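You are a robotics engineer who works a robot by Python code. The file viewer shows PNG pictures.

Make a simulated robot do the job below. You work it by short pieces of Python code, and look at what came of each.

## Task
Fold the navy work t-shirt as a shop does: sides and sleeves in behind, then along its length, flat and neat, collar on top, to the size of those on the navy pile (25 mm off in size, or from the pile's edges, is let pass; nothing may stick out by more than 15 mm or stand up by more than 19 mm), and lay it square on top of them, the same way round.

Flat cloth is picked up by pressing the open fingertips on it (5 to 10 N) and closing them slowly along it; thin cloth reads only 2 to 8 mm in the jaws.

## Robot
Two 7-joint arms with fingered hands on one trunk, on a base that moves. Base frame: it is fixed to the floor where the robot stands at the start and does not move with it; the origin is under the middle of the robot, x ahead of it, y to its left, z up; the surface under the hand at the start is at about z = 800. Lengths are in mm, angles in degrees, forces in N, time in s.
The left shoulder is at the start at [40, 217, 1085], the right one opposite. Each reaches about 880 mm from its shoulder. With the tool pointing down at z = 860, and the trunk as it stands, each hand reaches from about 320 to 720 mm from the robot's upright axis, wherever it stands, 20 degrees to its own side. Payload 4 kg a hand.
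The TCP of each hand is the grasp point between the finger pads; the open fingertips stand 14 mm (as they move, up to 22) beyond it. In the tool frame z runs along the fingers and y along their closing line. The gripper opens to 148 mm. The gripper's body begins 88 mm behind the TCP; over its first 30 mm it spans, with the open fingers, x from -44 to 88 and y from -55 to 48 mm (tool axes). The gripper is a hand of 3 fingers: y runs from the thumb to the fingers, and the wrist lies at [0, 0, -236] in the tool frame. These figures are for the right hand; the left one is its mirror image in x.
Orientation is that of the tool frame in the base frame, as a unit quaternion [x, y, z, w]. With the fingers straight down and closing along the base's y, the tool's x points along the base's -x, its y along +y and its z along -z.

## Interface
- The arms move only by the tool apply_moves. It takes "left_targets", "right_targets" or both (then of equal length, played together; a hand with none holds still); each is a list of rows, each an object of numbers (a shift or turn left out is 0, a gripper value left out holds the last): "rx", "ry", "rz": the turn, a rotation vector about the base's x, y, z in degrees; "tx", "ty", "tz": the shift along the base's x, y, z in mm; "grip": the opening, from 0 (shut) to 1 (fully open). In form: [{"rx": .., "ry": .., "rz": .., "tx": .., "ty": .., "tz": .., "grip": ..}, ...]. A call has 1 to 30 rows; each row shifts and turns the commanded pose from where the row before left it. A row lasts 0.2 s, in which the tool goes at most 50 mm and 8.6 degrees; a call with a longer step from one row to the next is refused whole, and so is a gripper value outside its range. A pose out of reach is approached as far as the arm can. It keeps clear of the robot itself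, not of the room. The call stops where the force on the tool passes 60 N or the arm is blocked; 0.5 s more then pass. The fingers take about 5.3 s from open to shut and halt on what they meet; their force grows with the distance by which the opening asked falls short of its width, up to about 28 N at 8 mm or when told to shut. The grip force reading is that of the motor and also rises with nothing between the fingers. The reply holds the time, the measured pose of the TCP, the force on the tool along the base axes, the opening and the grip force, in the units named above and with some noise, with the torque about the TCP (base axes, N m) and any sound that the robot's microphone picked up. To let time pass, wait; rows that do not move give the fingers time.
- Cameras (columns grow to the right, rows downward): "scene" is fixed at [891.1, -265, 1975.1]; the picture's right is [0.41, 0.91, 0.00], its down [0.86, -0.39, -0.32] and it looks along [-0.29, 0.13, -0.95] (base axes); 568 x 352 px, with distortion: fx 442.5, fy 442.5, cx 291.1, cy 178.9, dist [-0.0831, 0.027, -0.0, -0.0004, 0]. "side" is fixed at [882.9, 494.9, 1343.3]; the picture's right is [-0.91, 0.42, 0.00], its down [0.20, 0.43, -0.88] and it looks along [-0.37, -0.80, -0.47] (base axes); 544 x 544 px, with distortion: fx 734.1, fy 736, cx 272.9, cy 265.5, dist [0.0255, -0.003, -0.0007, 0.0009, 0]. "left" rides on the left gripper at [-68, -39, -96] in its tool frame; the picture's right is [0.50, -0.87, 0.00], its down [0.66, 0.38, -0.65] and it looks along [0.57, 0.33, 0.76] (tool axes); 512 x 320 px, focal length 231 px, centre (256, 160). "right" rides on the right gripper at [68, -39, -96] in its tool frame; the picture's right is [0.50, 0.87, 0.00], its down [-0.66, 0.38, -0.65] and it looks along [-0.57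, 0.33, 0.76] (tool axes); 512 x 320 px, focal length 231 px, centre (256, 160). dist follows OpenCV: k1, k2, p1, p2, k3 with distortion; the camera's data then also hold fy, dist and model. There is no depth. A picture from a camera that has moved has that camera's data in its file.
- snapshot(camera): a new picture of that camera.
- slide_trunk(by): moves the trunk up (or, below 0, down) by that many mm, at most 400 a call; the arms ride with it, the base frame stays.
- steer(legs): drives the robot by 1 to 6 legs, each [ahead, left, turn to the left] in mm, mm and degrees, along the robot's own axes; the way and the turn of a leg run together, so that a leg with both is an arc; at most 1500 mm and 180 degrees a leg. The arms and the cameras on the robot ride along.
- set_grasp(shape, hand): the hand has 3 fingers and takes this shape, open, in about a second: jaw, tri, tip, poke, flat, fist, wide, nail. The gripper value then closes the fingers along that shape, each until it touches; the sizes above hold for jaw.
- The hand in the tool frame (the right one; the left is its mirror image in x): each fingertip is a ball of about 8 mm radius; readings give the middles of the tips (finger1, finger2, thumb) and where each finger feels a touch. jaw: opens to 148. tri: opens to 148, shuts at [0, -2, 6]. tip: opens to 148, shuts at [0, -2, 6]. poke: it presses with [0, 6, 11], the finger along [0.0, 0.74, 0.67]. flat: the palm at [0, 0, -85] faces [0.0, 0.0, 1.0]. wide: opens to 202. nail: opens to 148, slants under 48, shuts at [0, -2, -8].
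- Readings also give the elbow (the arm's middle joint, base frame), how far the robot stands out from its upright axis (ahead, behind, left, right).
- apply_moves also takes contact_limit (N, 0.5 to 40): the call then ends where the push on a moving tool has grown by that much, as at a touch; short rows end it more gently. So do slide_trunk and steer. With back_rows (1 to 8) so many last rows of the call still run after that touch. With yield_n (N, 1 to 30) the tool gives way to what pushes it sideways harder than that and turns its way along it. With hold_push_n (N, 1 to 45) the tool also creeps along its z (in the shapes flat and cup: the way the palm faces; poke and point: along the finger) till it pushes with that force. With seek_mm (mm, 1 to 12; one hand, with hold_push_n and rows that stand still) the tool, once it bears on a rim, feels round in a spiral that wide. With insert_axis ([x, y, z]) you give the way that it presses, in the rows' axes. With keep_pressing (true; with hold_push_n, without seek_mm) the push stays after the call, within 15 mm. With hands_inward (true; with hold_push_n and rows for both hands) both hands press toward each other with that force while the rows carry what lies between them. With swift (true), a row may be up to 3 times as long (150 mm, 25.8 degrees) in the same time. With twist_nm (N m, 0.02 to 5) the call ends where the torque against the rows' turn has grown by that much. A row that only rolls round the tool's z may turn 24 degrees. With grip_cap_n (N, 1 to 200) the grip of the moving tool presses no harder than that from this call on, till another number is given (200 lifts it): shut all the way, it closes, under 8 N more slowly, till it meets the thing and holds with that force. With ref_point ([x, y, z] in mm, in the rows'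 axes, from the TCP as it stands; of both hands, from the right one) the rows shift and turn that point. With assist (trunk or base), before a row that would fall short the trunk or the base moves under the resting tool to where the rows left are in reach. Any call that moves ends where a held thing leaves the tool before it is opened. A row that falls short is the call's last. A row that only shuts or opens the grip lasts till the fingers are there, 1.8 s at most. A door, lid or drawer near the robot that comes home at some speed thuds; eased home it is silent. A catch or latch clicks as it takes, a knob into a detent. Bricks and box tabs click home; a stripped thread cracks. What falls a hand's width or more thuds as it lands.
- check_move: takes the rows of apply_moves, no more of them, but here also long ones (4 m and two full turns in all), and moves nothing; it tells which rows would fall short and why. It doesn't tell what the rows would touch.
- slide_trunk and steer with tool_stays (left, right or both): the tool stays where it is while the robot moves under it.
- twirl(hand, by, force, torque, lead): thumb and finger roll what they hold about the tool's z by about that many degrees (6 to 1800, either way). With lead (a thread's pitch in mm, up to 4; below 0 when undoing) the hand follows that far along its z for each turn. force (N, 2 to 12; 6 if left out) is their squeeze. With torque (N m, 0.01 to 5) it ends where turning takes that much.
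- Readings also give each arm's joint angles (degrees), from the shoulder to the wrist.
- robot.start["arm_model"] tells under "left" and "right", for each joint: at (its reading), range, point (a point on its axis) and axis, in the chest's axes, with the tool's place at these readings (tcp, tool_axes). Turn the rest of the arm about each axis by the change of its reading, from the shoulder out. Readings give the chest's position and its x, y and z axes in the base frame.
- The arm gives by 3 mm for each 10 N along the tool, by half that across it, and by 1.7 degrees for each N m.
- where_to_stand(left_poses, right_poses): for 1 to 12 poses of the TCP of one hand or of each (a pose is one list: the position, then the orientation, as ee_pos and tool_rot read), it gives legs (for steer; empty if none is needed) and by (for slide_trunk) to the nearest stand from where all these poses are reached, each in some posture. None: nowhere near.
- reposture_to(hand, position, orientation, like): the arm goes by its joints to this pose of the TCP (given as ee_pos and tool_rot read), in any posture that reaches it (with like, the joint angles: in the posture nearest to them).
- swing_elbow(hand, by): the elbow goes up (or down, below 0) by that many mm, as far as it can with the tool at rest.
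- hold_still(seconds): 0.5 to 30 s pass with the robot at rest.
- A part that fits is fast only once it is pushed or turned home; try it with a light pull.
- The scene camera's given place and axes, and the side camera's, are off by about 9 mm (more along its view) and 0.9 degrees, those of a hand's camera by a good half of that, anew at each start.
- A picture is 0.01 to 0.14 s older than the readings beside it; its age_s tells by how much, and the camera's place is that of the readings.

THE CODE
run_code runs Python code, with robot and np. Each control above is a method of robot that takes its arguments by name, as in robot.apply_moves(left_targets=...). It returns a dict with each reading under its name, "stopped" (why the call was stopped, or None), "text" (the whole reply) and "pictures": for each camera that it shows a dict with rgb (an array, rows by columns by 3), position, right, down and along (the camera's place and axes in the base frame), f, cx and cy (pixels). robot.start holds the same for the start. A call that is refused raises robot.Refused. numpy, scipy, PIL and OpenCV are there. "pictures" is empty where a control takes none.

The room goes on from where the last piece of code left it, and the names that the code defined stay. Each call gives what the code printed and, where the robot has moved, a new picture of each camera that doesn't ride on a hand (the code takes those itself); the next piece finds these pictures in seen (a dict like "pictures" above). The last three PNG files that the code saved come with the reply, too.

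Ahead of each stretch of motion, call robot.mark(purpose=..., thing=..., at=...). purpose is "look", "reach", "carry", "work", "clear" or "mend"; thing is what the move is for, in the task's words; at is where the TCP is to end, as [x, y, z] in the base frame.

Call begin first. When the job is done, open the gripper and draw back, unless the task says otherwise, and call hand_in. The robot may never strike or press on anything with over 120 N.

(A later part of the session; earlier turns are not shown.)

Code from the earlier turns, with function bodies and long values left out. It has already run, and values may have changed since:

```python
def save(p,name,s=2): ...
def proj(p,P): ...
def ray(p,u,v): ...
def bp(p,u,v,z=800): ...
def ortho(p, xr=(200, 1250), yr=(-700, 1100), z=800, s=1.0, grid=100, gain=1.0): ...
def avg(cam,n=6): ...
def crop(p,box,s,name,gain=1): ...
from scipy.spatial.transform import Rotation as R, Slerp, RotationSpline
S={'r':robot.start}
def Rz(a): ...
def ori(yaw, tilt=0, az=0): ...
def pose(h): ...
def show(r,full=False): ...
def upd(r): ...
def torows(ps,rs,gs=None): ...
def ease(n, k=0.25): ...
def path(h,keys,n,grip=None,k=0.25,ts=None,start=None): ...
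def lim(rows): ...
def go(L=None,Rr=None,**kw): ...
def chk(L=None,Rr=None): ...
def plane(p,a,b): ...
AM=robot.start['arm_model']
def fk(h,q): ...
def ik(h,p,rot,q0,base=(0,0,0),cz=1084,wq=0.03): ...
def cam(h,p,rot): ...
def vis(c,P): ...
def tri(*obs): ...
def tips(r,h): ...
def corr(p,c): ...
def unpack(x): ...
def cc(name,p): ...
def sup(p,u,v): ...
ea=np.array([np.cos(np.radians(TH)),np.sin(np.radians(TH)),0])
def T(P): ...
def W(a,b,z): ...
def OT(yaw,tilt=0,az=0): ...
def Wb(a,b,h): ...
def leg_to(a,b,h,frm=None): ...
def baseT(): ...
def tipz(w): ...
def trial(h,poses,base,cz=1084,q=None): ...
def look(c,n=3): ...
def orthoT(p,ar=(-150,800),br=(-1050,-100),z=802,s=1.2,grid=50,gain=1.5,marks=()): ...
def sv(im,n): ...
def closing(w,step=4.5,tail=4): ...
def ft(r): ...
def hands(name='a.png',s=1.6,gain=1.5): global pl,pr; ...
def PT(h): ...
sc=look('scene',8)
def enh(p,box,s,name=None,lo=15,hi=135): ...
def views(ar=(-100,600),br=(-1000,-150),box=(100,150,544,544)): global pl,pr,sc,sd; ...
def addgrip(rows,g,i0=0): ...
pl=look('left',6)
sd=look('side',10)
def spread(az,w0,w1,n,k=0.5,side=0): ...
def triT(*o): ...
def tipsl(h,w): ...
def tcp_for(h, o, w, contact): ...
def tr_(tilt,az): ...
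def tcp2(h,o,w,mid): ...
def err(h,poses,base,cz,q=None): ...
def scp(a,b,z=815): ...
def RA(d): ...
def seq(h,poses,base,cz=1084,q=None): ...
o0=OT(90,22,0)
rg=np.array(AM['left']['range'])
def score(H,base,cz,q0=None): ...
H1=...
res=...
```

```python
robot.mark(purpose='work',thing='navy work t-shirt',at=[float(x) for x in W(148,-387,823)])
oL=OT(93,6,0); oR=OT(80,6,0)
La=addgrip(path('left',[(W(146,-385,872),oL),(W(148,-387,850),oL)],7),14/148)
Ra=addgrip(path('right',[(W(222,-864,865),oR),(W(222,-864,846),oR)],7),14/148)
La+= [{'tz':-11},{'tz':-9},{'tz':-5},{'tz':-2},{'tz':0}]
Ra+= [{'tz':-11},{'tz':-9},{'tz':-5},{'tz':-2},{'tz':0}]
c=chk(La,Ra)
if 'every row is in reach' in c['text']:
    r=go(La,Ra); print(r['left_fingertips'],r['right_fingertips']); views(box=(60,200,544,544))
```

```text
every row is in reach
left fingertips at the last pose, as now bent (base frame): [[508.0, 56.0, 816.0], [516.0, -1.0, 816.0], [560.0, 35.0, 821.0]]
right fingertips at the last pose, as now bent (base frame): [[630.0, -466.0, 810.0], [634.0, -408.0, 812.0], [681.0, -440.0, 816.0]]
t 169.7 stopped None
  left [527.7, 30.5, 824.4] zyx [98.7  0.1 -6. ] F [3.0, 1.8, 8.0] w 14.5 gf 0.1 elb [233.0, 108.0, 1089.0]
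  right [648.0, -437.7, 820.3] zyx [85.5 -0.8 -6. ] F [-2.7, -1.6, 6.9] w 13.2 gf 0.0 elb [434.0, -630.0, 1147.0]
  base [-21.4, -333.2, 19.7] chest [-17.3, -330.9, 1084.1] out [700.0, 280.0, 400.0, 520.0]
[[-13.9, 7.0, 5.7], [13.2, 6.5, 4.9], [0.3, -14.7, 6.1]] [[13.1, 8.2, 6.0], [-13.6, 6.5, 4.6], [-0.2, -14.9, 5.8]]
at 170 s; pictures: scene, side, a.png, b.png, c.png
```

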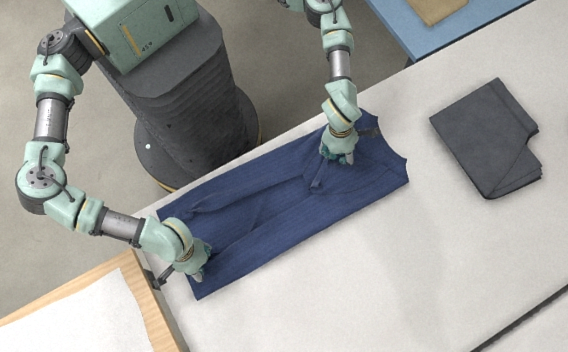

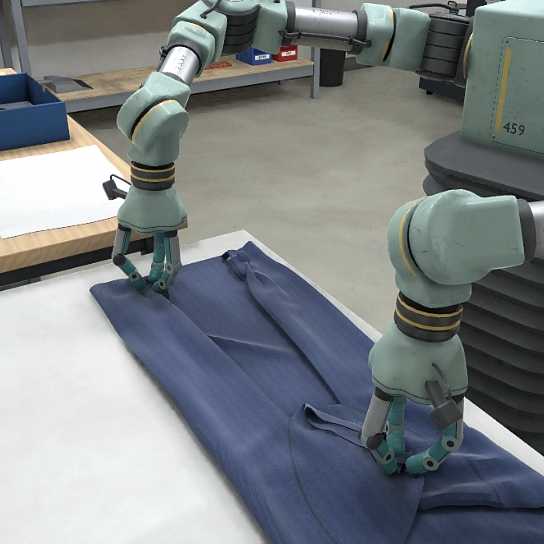

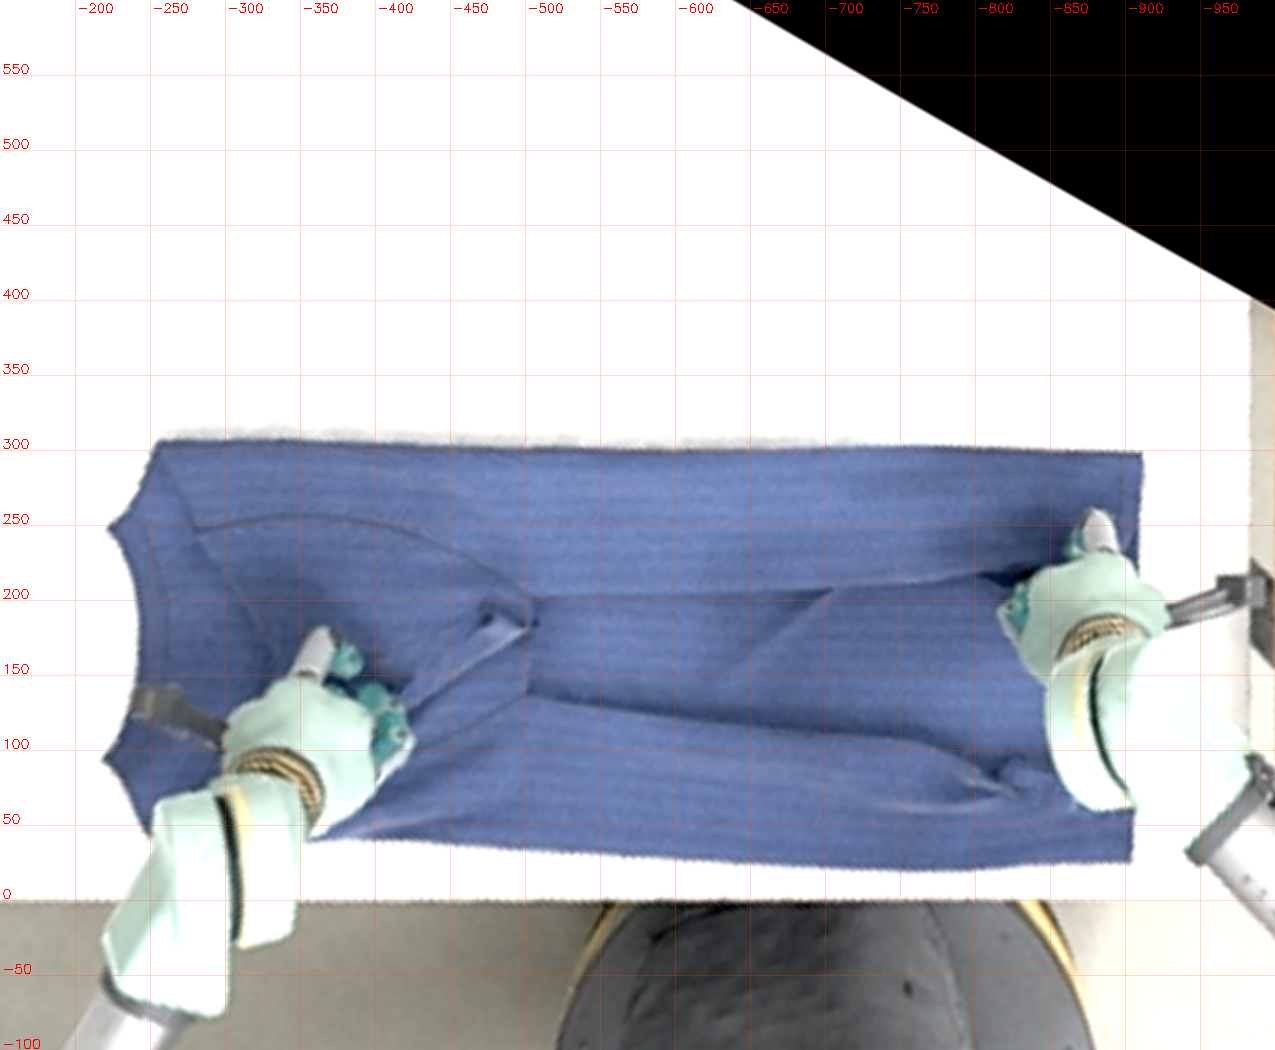

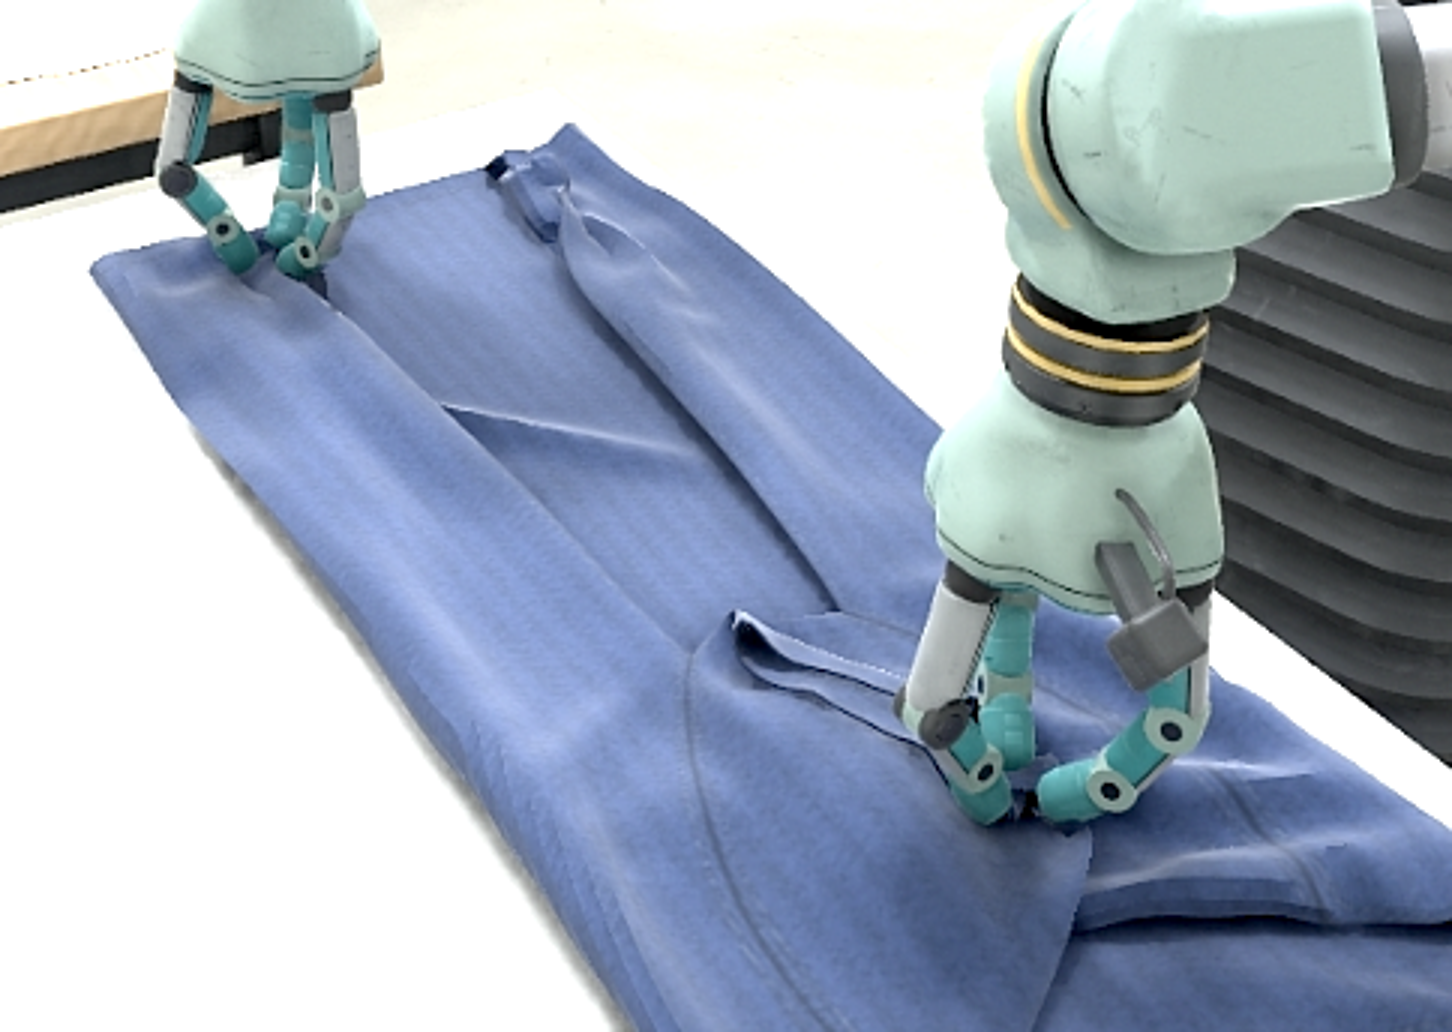

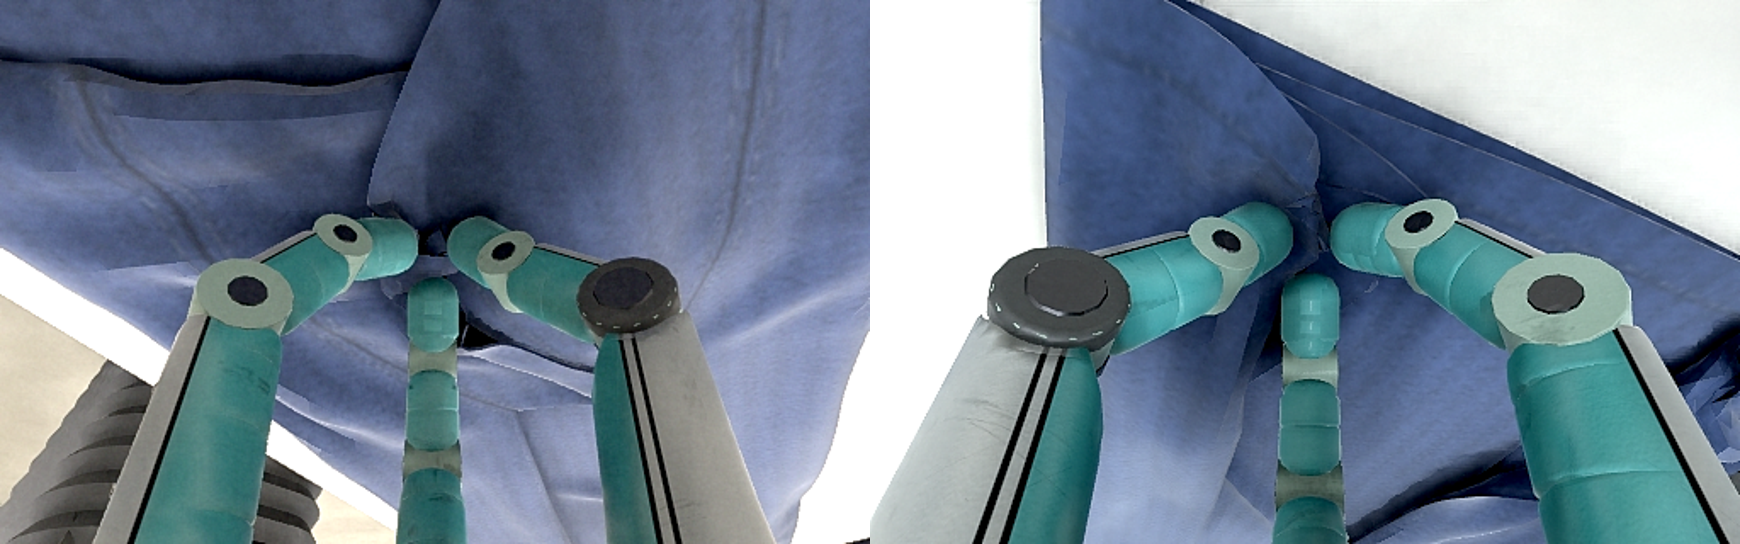

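```python
robot.mark(purpose='work',thing='navy work t-shirt',at=[float(x) for x in W(183,-483,821)])
def trow(da,db,dz,**k):
    v=W(da,db,dz)-W(0,0,0);return dict(tx=float(v[0]),ty=float(v[1]),tz=float(v[2]),**k)
def hop(da,db,up,down):
    return [trow(0,0,up*0.55),trow(da*0.25,db*0.25,up*0.45),trow(da*0.5,db*0.5,0),trow(da*0.25,db*0.25,-down*0.35),trow(0,0,-down*0.42),trow(0,0,-down*0.18),trow(0,0,-down*0.05),trow(0,0,0)]
La=[trow(0,0,-2),trow(0,0,0)]+hop(4,-44,38,39)+hop(30,-50,36,37)+[trow(0,0,15),trow(-3,0,28),trow(-3,0,22),trow(0,0,8)]
Ra=[trow(0,0,-1.5),trow(0,0,0),trow(0,0,12),trow(0,0,22),trow(0,0,20),trow(0,0,10)]
Ra+=[trow(0,0,0)]*(len(La)-len(Ra))
c=chk(La,Ra)
if 'every row is in reach' in c['text']:
    r=go(La,Ra); views(box=(60,200,544,544))
```

```text
every row is in reach
left fingertips at the last pose, as now bent (base frame): [[556.0, -49.0, 886.0], [560.0, -75.0, 887.0], [580.0, -59.0, 888.0]]
right fingertips at the last pose, as now bent (base frame): [[639.0, -450.0, 874.0], [642.0, -424.0, 875.0], [663.0, -439.0, 877.0]]
t 175.5 stopped None
  left [564.9, -60.5, 892.2] zyx [98.7  0.1 -6. ] F [2.6, 2.2, 3.9] w 14.5 gf 0.0 elb [273.0, 35.0, 1131.0]
  right [648.3, -438.4, 881.2] zyx [85.5 -0.8 -5.9] F [-2.0, -1.4, 3.1] w 12.5 gf 0.0 elb [425.0, -633.0, 1180.0]
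  base [-21.4, -333.2, 19.7] chest [-16.3, -331.0, 1084.1] out [710.0, 280.0, 320.0, 520.0]
at 176 s; pictures: scene, side, a.png, b.png, c.png
```

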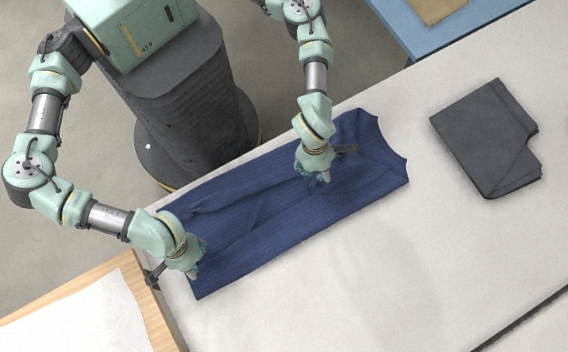

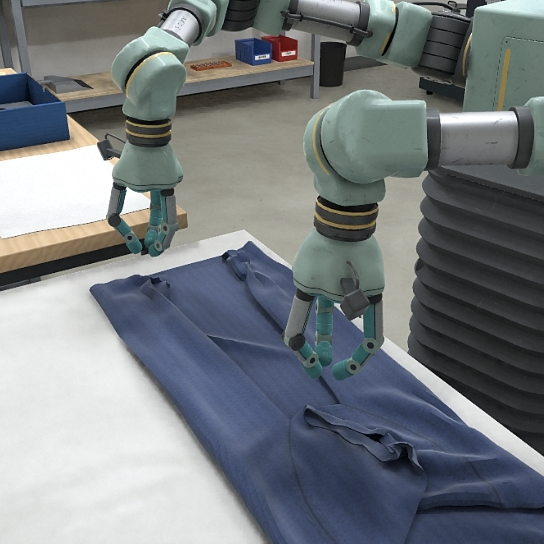

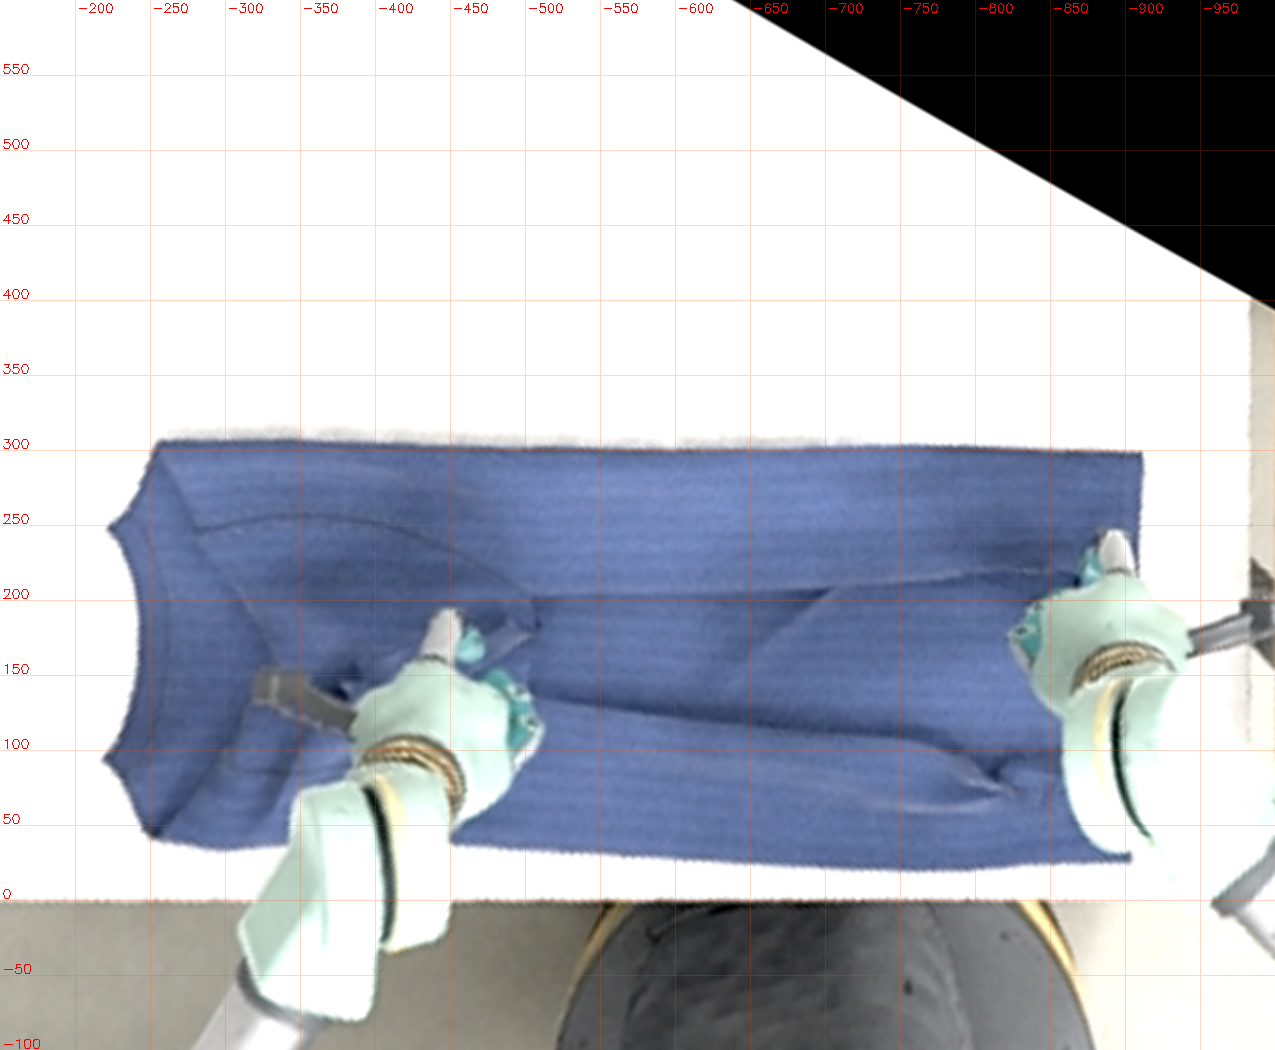

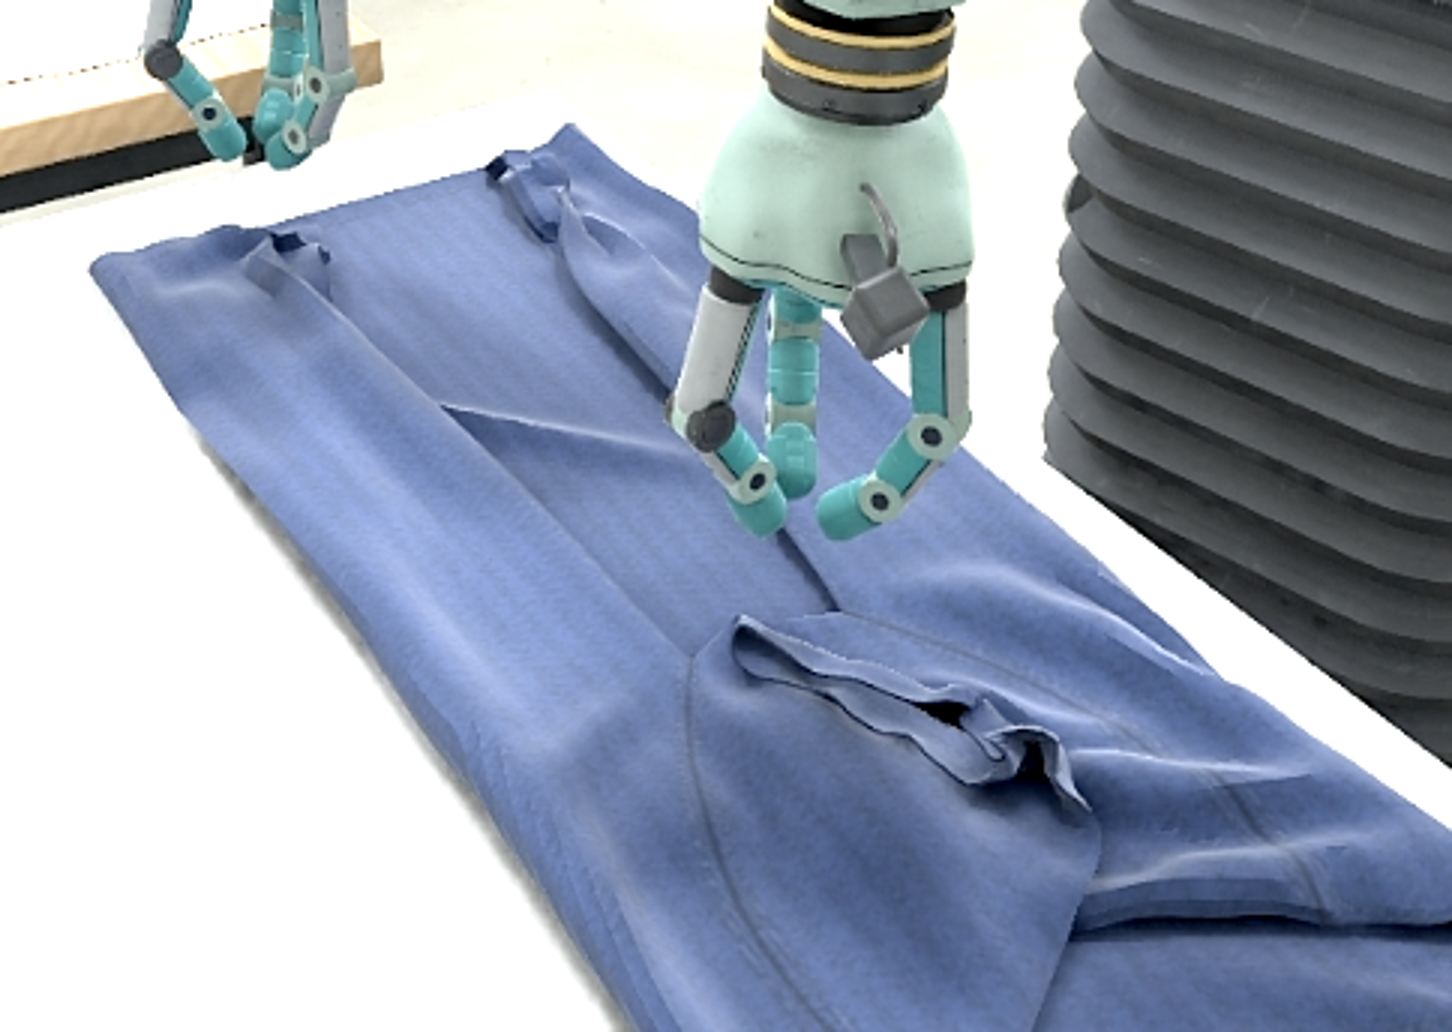

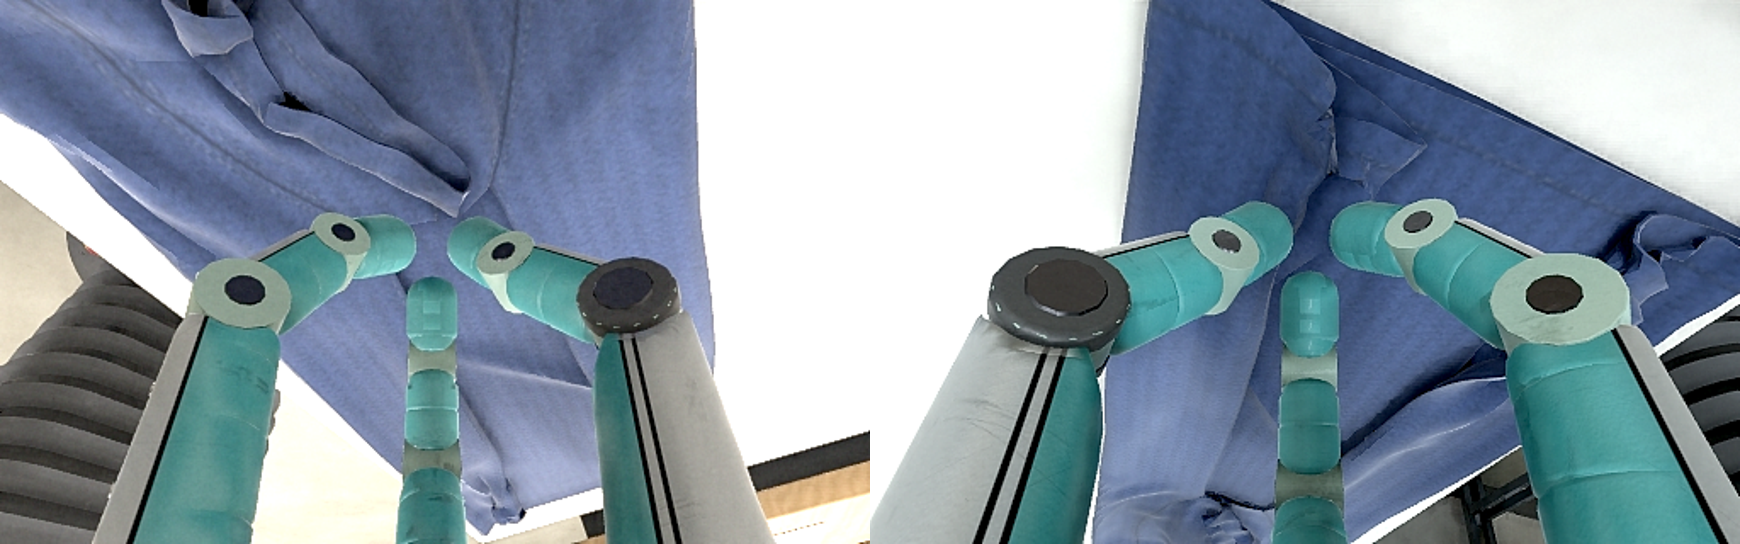

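```python
print(triT((sd,60+1040/3,200+728/3),(pl,215/1.7,18/1.7)))
oS=OT(120,42,30)
st=[(tuple(T(tcp2('right',oS,56,W(*m)))),oS) for m in [(192,-404,840),(192,-404,808),(85,-447,808)]]
print(st[0][0],st[2][0])
HS={'left':[((282,-362,816),OT(80,0,0))],'right':st}
for base in [(-290,-800,15),(-300,-800,20),(-290,-860,25),(-310,-760,15)]:
    print(base,score(HS,base,1084)[:2],score(H1,base,1084)[:2])
    for h in HS:
        for x in seq(h,HS[h],base)[0]: print('  ',h,x)
```

```text
(array([ 142.2, -391.1,  830.9]), [3.9, 3.9])
(np.float64(200.10757673464002), np.float64(-399.31908838977995), np.float64(864.5032198673238)) (np.float64(93.10757673464003), np.float64(-442.31908838977995), np.float64(832.5032198673238))
(-290, -800, 15) (6, np.float64(3.0)) (0, np.float64(9.0))
   left (0, [90, 21, -103, 37, -111, 100, -40], [5, -389, 1081])
   right (5, [85, -20, -92, 65, -161, 89, 51], [85, -765, 1054])
   right (6, [82, -20, -96, 64, -161, 85, 54], [83, -765, 1038])
   right (4, [90, -20, -105, 89, -161, 97, 74], [87, -765, 1081])
(-300, -800, 20) (7, np.float64(-9.0)) (0, np.float64(6.0))
   left (7, [88, 4, -100, 11, -112, 102, -55], [8, -459, 1066])
   right (0, [100, -19, -116, 67, -134, 71, 71], [77, -741, 1133])
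   right (0, [97, -19, -118, 66, -136, 69, 73], [77, -738, 1111])
   right (0, [103, -20, -117, 91, -146, 83, 91], [69, -736, 1147])
(-290, -860, 25) (27, np.float64(-9.0)) (0, np.float64(10.0))
   left (27, [88, 4, -102, 11, -109, 98, -58], [-12, -495, 1067])
   right (2, [85, -20, -91, 53, -160, 87, 50], [73, -760, 1055])
   right (3, [81, -20, -93, 52, -161, 84, 52], [71, -761, 1035])
   right (0, [89, -19, -104, 79, -161, 99, 71], [79, -764, 1072])
(-310, -760, 15) (0, np.float64(5.0)) (0, np.float64(4.0))
   left (0, [90, 15, -102, 31, -111, 101, -40], [5, -385, 1077])
   right (0, [100, -17, -114, 72, -137, 71, 70], [76, -741, 1134])
   right (0, [96, -18, -116, 71, -140, 69, 73], [76, -737, 1112])
   right (0, [102, -18, -116, 97, -149, 84, 91], [70, -736, 1146])
at 176 s; pictures: none, as the robot has not moved
```

```python
robot.mark(purpose='reach',thing='navy work t-shirt',at=[float(x) for x in W(278,-366,830)])
r=upd(robot.steer(legs=[leg_to(-300,-778,16)]));show(r)
print(baseT(),PT('left'),PT('right'))
oS=OT(122,38,32); oP=OT(85,5,10)
s0=tcp2('right',oS,56,W(192,-404,850)); s1=tcp2('right',oS,56,W(192,-404,816))
La=path('left',[(W(282,-385,885),oP),(W(280,-364,860),oP),(W(280,-364,824),oP)],18)
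Ra=addgrip(path('right',[(W(215,-500,905),OT(112,32,32)),(s0,oS),(s1,oS)],18),56/148)
c=chk(La,Ra)
```

```text
t 177.9 stopped None
  left [696.6, -110.6, 892.4] zyx [ 1.006e+02  1.000e-01 -5.900e+00] F [2.3, 2.2, 3.6] w 14.5 gf 0.0 elb [402.0, -25.0, 1132.0]
  right [792.9, -485.2, 880.9] zyx [87.4 -0.9 -5.9] F [-2.3, -1.5, 3.5] w 12.5 gf 0.0 elb [576.0, -688.0, 1180.0]
  base [115.7, -400.2, 21.8] chest [124.9, -400.3, 1084.1] out [710.0, 280.0, 320.0, 520.0]
[-304.1 -775.3   16.2] [ 302.16263963 -543.51081815  892.4       ] [ 361.63118448 -925.6918514   880.9       ]
every row is in reach
left fingertips at the last pose, as now bent (base frame): [[650.0, 79.0, 818.0], [649.0, 53.0, 817.0], [672.0, 66.0, 819.0]]
right fingertips at the last pose, as now bent (base frame): [[587.0, 12.0, 831.0], [572.0, 34.0, 831.0], [593.0, 34.0, 845.0]]
at 178 s; pictures: scene, side
```

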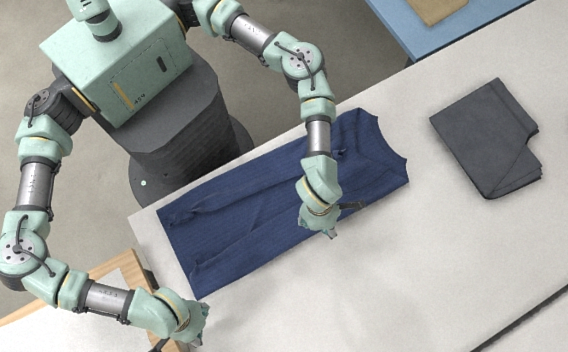

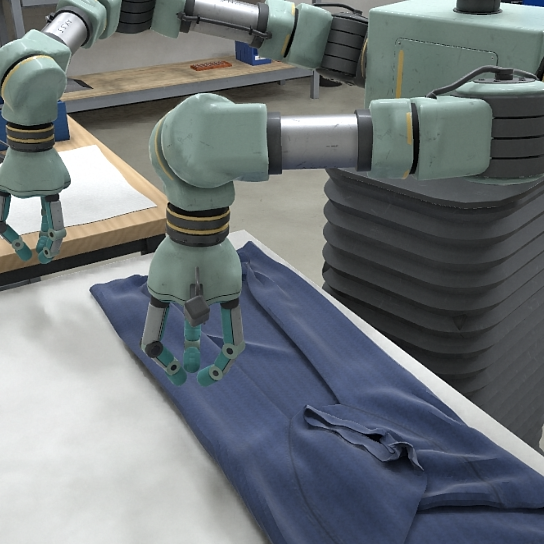

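```python
oP=OT(110,4,15)
s0=tcp2('right',oS,56,W(189,-409,855)); s1=tcp2('right',oS,56,W(189,-409,816))
La=path('left',[(W(289,-380,885),oP),(W(287,-358,858),oP),(W(287,-358,822),oP)],18)
Ra=addgrip(path('right',[(W(212,-505,905),OT(112,32,32)),(s0,oS),(s1,oS)],18),56/148)
c=chk(La,Ra)
if 'every row is in reach' in c['text']:
    r=go(La,Ra); print(tips(r,'right'),tips(r,'left')); views(ar=(0,400),br=(-650,-150),box=(200,250,544,544))
```

```text
every row is in reach
left fingertips at the last pose, as now bent (base frame): [[652.0, 81.0, 815.0], [662.0, 58.0, 815.0], [677.0, 79.0, 817.0]]
right fingertips at the last pose, as now bent (base frame): [[584.0, 7.0, 831.0], [569.0, 29.0, 831.0], [591.0, 29.0, 845.0]]
Traceback (most recent call last):
  File "code69", line 7, in <module>
    r=go(La,Ra); print(tips(r,'right'),tips(r,'left')); views(ar=(0,400),br=(-650,-150),box=(200,250,544,544))
  File "code4", line 55, in go
    r=upd(robot.apply_moves(**a,**kw)); show(r); return r
          ~~~~~~~~~~~~~~~~~^^^^^^^^^^
Refused: row 14 steps farther than a row can; nothing moved
at 178 s; pictures: scene, side
```

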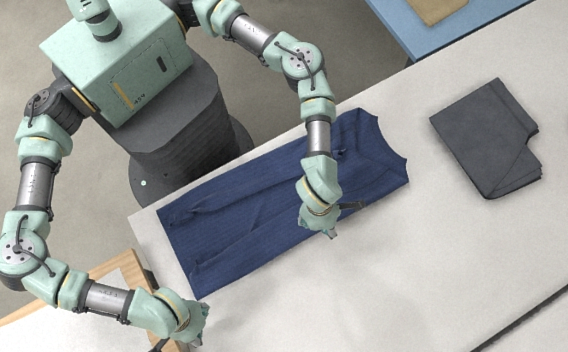

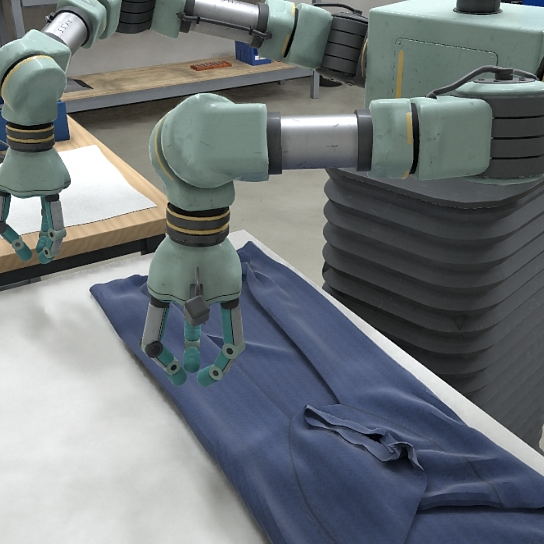

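```python
La=path('left',[(W(289,-380,885),oP),(W(287,-358,858),oP),(W(287,-358,822),oP)],21)
Ra=addgrip(path('right',[(W(212,-505,905),OT(112,32,32)),(s0,oS),(s1,oS)],21),56/148)
print(lim(La),lim(Ra))
r=go(La,Ra); print(tips(r,'right'),tips(r,'left')); views(ar=(0,400),br=(-650,-150),box=(200,250,544,544))
```

```text
(np.float64(15.8), np.float64(1.3)) (np.float64(41.6), np.float64(3.8))
t 183.6 stopped None
  left [663.4, 72.4, 822.2] zyx [115.5   0.4  -4.1] F [3.3, 2.6, 4.9] w 14.5 gf 0.0 elb [366.0, 38.0, 1087.0]
  right [578.3, 19.5, 840.1] zyx [127.4  -0.  -38. ] F [-3.4, -2.7, 6.7] w 54.5 gf 0.1 elb [492.0, -329.0, 1134.0]
  base [115.7, -400.1, 21.8] chest [123.6, -397.3, 1083.8] out [740.0, 280.0, 390.0, 280.0]
[[589.0753385  -11.40555431 824.74295623]
 [550.61477957  37.7377449  823.85890303]
 [602.65173969  39.12948789 857.41375116]] [[651.49765755  82.07240094 815.91677597]
 [661.82082867  56.97056661 815.90962615]
 [677.16965985  78.59447158 817.15867186]]
at 184 s; pictures: scene, side, a.png, b.png, c.png
```

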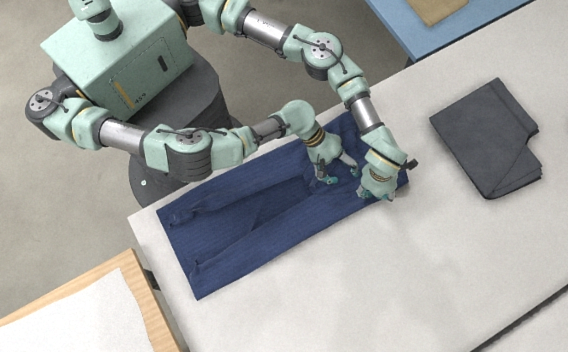

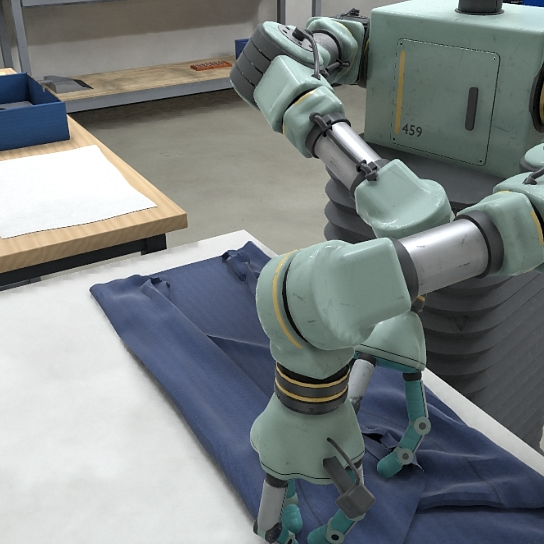

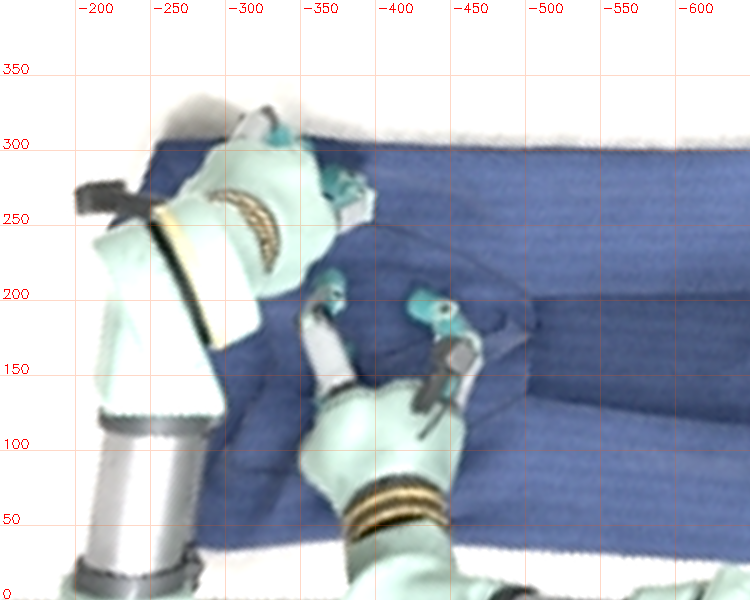

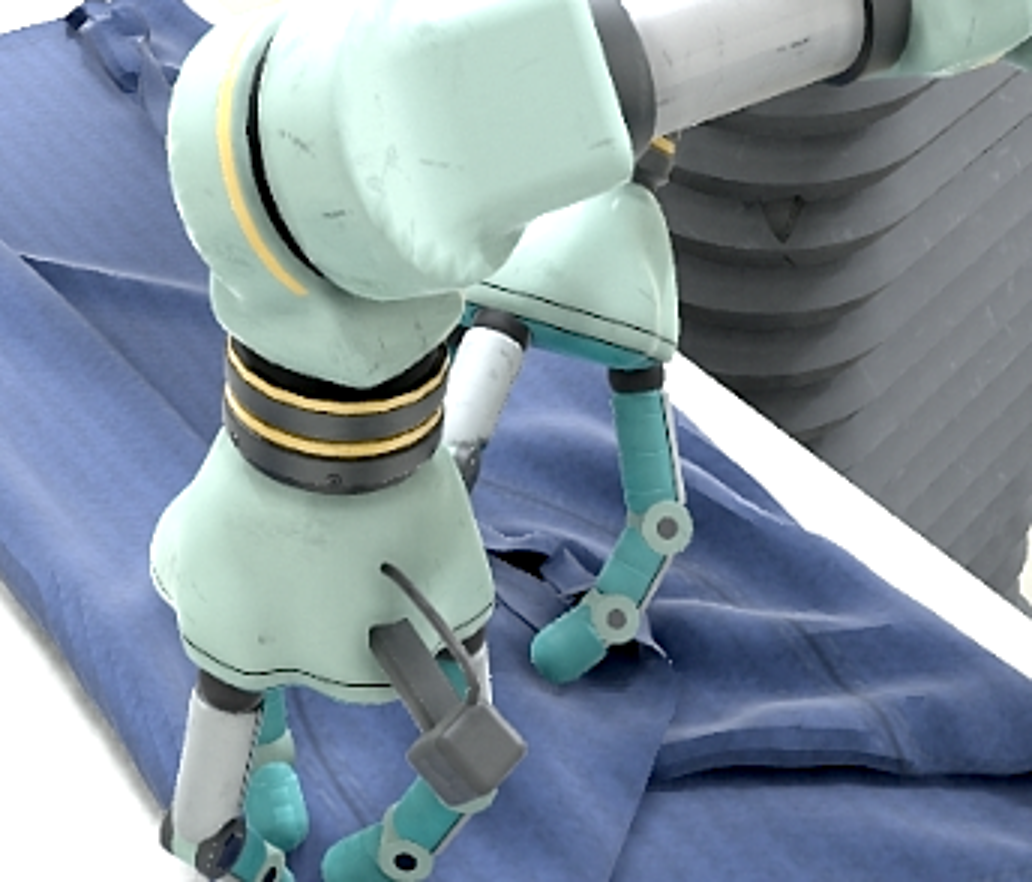

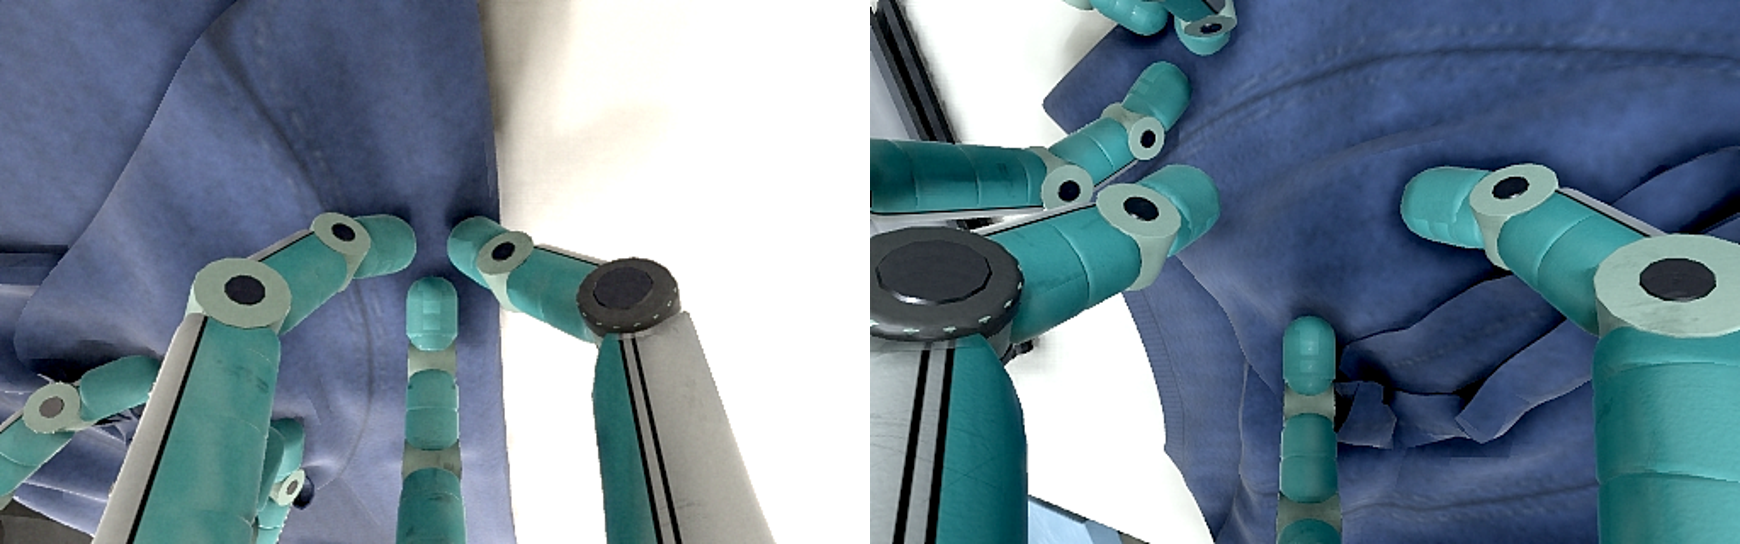

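```python
robot.mark(purpose='work',thing='navy work t-shirt',at=[float(x) for x in W(95,-442,832)])
La=[trow(0,0,-4),trow(0,0,-3)]; Ra=[trow(0,0,-4.5),trow(-1,0,-3.5)]
st=[4,8,11,12,12,12,12,12,10,7,3]
Ra+=[trow(-0.94*s,-0.34*s,0) for s in st]; La+=[trow(0,0,0)]*len(st)
c=chk(La,Ra)
if 'every row is in reach' in c['text']:
    r=go(La,Ra); print(tips(r,'right')); views(ar=(0,400),br=(-650,-150),box=(200,250,544,544))
```

```text
every row is in reach
left fingertips at the last pose, as now bent (base frame): [[652.0, 82.0, 809.0], [662.0, 58.0, 809.0], [677.0, 79.0, 810.0]]
right fingertips at the last pose, as now bent (base frame): [[495.0, -56.0, 816.0], [458.0, -7.0, 816.0], [510.0, -6.0, 849.0]]
t 187.2 stopped None
  left [663.6, 72.7, 818.9] zyx [115.5   0.5  -4.2] F [3.3, 2.8, 10.9] w 13.5 gf 0.0 elb [367.0, 38.0, 1084.0]
  right [484.7, -25.6, 832.5] zyx [ 1.275e+02 -1.000e-01 -3.790e+01] F [-3.1, -2.7, 6.1] w 55.4 gf 0.0 elb [484.0, -328.0, 1161.0]
  base [115.7, -400.2, 21.8] chest [122.7, -398.0, 1083.9] out [740.0, 280.0, 390.0, 290.0]
[[495.46730296 -56.48638615 817.09882025]
 [456.97665722  -7.36484909 816.32113921]
 [509.06960989  -5.97078384 849.7888978 ]]
at 187 s; pictures: scene, side, a.png, b.png, c.png
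```

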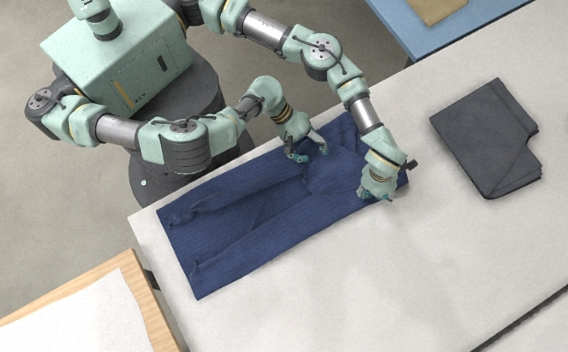

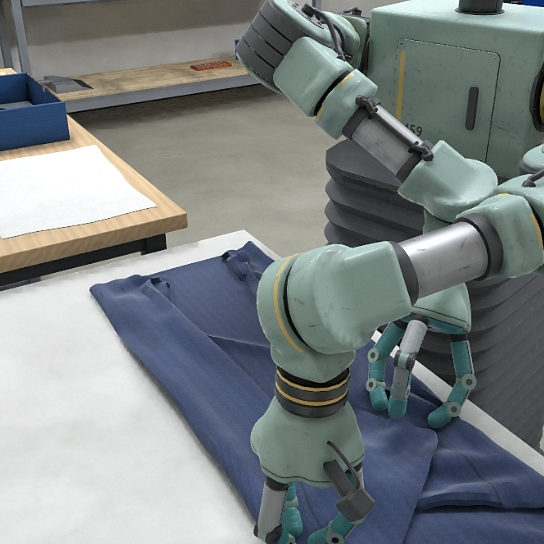

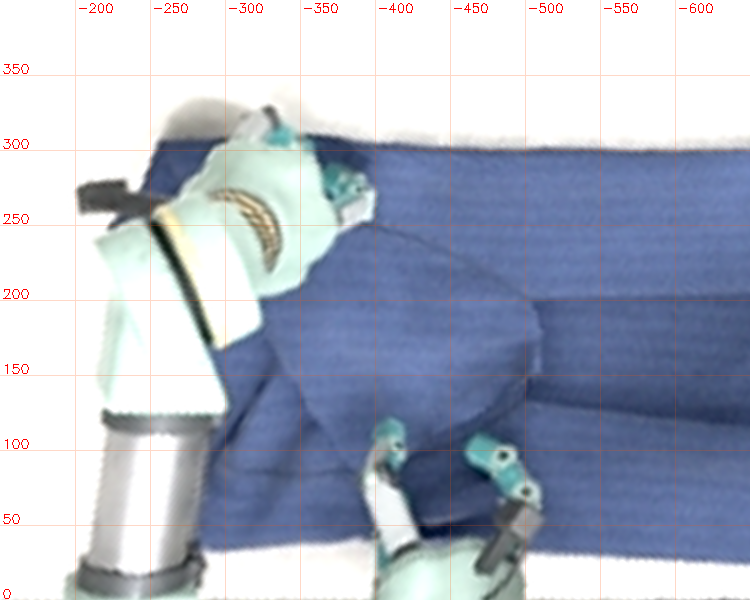

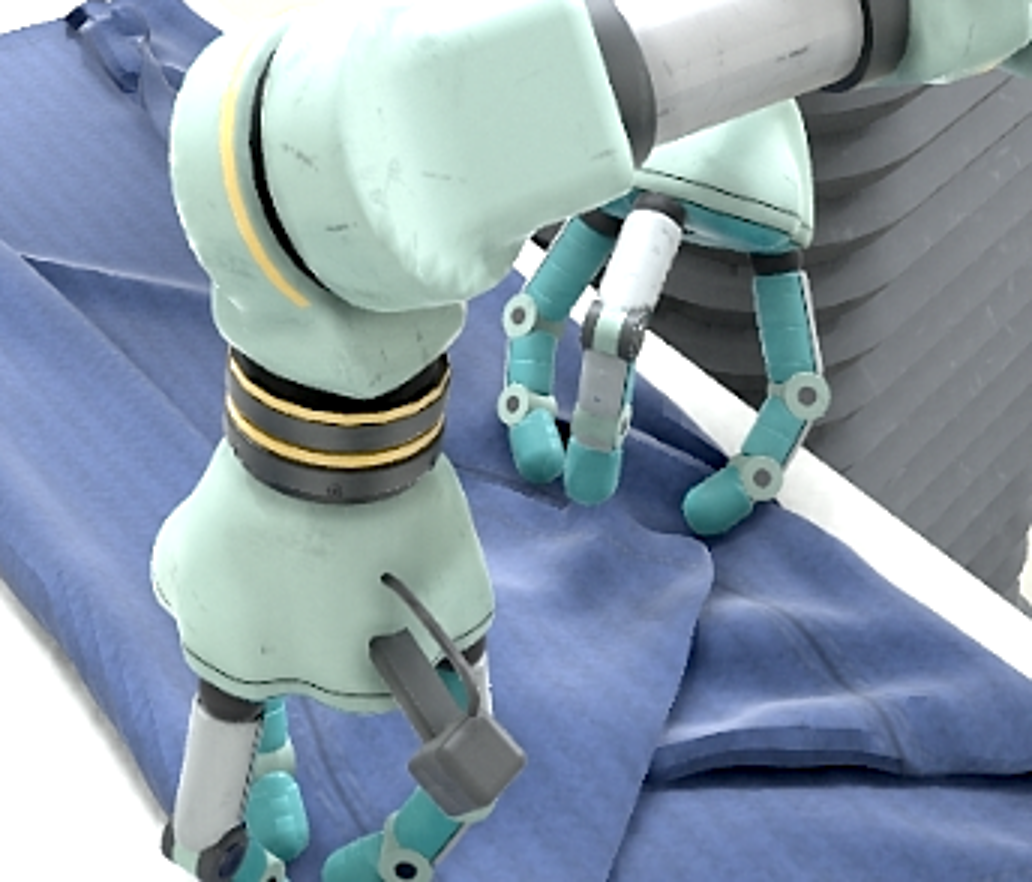

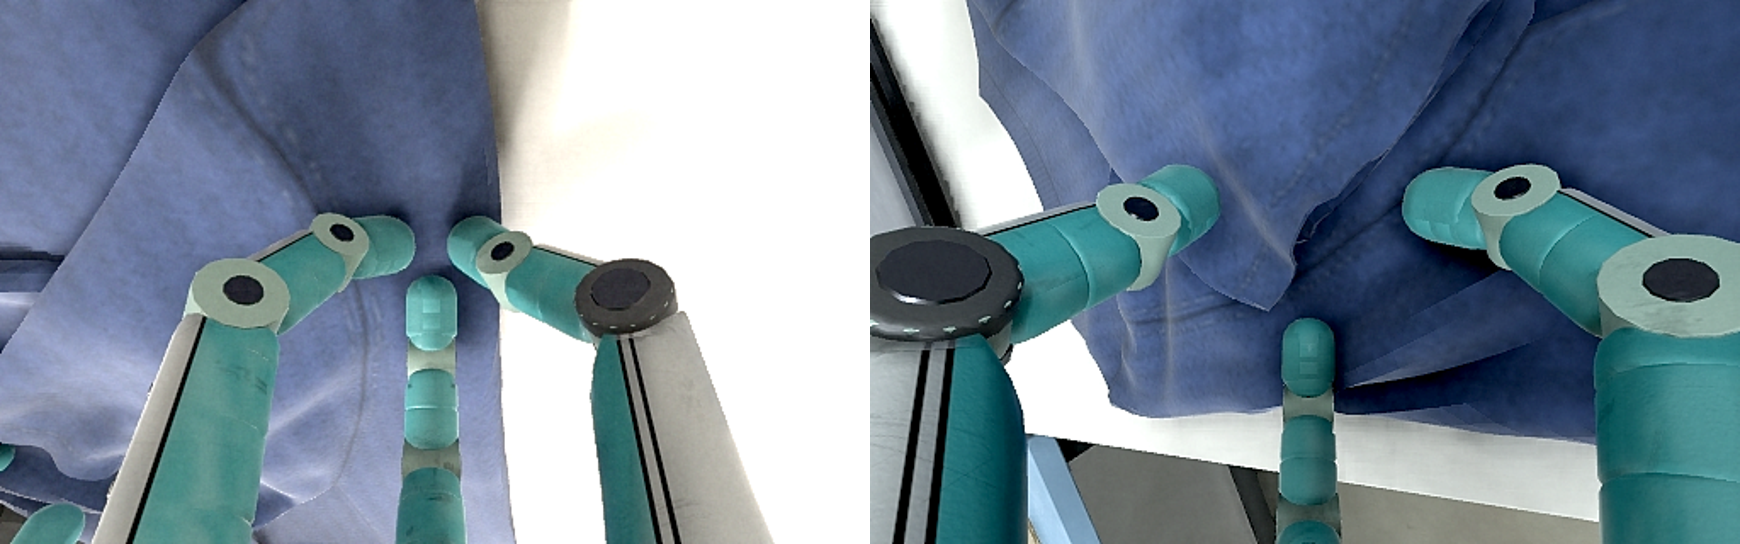

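```python
robot.mark(purpose='reach',thing='navy work t-shirt',at=[float(x) for x in W(265,-850,895)])
pl0=PT('left');pr0=PT('right')
Ra=path('right',[(W(pr0[0]+3,pr0[1],862),None),(W(130,-520,905),OT(112,30,22)),(W(250,-800,905),OT(92,22,0))],17)
La=addgrip(path('left',[(W(pl0[0],pl0[1],850),None),(W(270,-390,905),OT(105,8,0)),(W(170,-600,925),OT(92,18,0))],17),56/148,5)
print(lim(La),lim(Ra));c=chk(La,Ra)
if 'every row is in reach' in c['text']:
    r=go(La,Ra); views(box=(60,200,544,544))
```

```text
(np.float64(27.6), np.float64(2.3)) (np.float64(37.4), np.float64(4.1))
every row is in reach
left fingertips at the last pose, as now bent (base frame): [[563.0, -168.0, 913.0], [567.0, -193.0, 913.0], [587.0, -178.0, 920.0]]
right fingertips at the last pose, as now bent (base frame): [[659.0, -403.0, 893.0], [651.0, -342.0, 892.0], [705.0, -366.0, 912.0]]
t 192.0 stopped None
  left [570.8, -179.8, 921.1] zyx [ 97.5   0.5 -17.7] F [1.6, 2.1, 4.8] w 55.1 gf 0.0 elb [349.0, 50.0, 1152.0]
  right [669.3, -370.7, 904.9] zyx [ 97.5   0.8 -22.3] F [-2.6, -2.6, 5.0] w 55.4 gf 0.0 elb [569.0, -640.0, 1230.0]
  base [115.7, -400.2, 21.8] chest [123.7, -399.6, 1084.8] out [580.0, 280.0, 390.0, 460.0]
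at 192 s; pictures: scene, side, a.png, b.png, c.png
```

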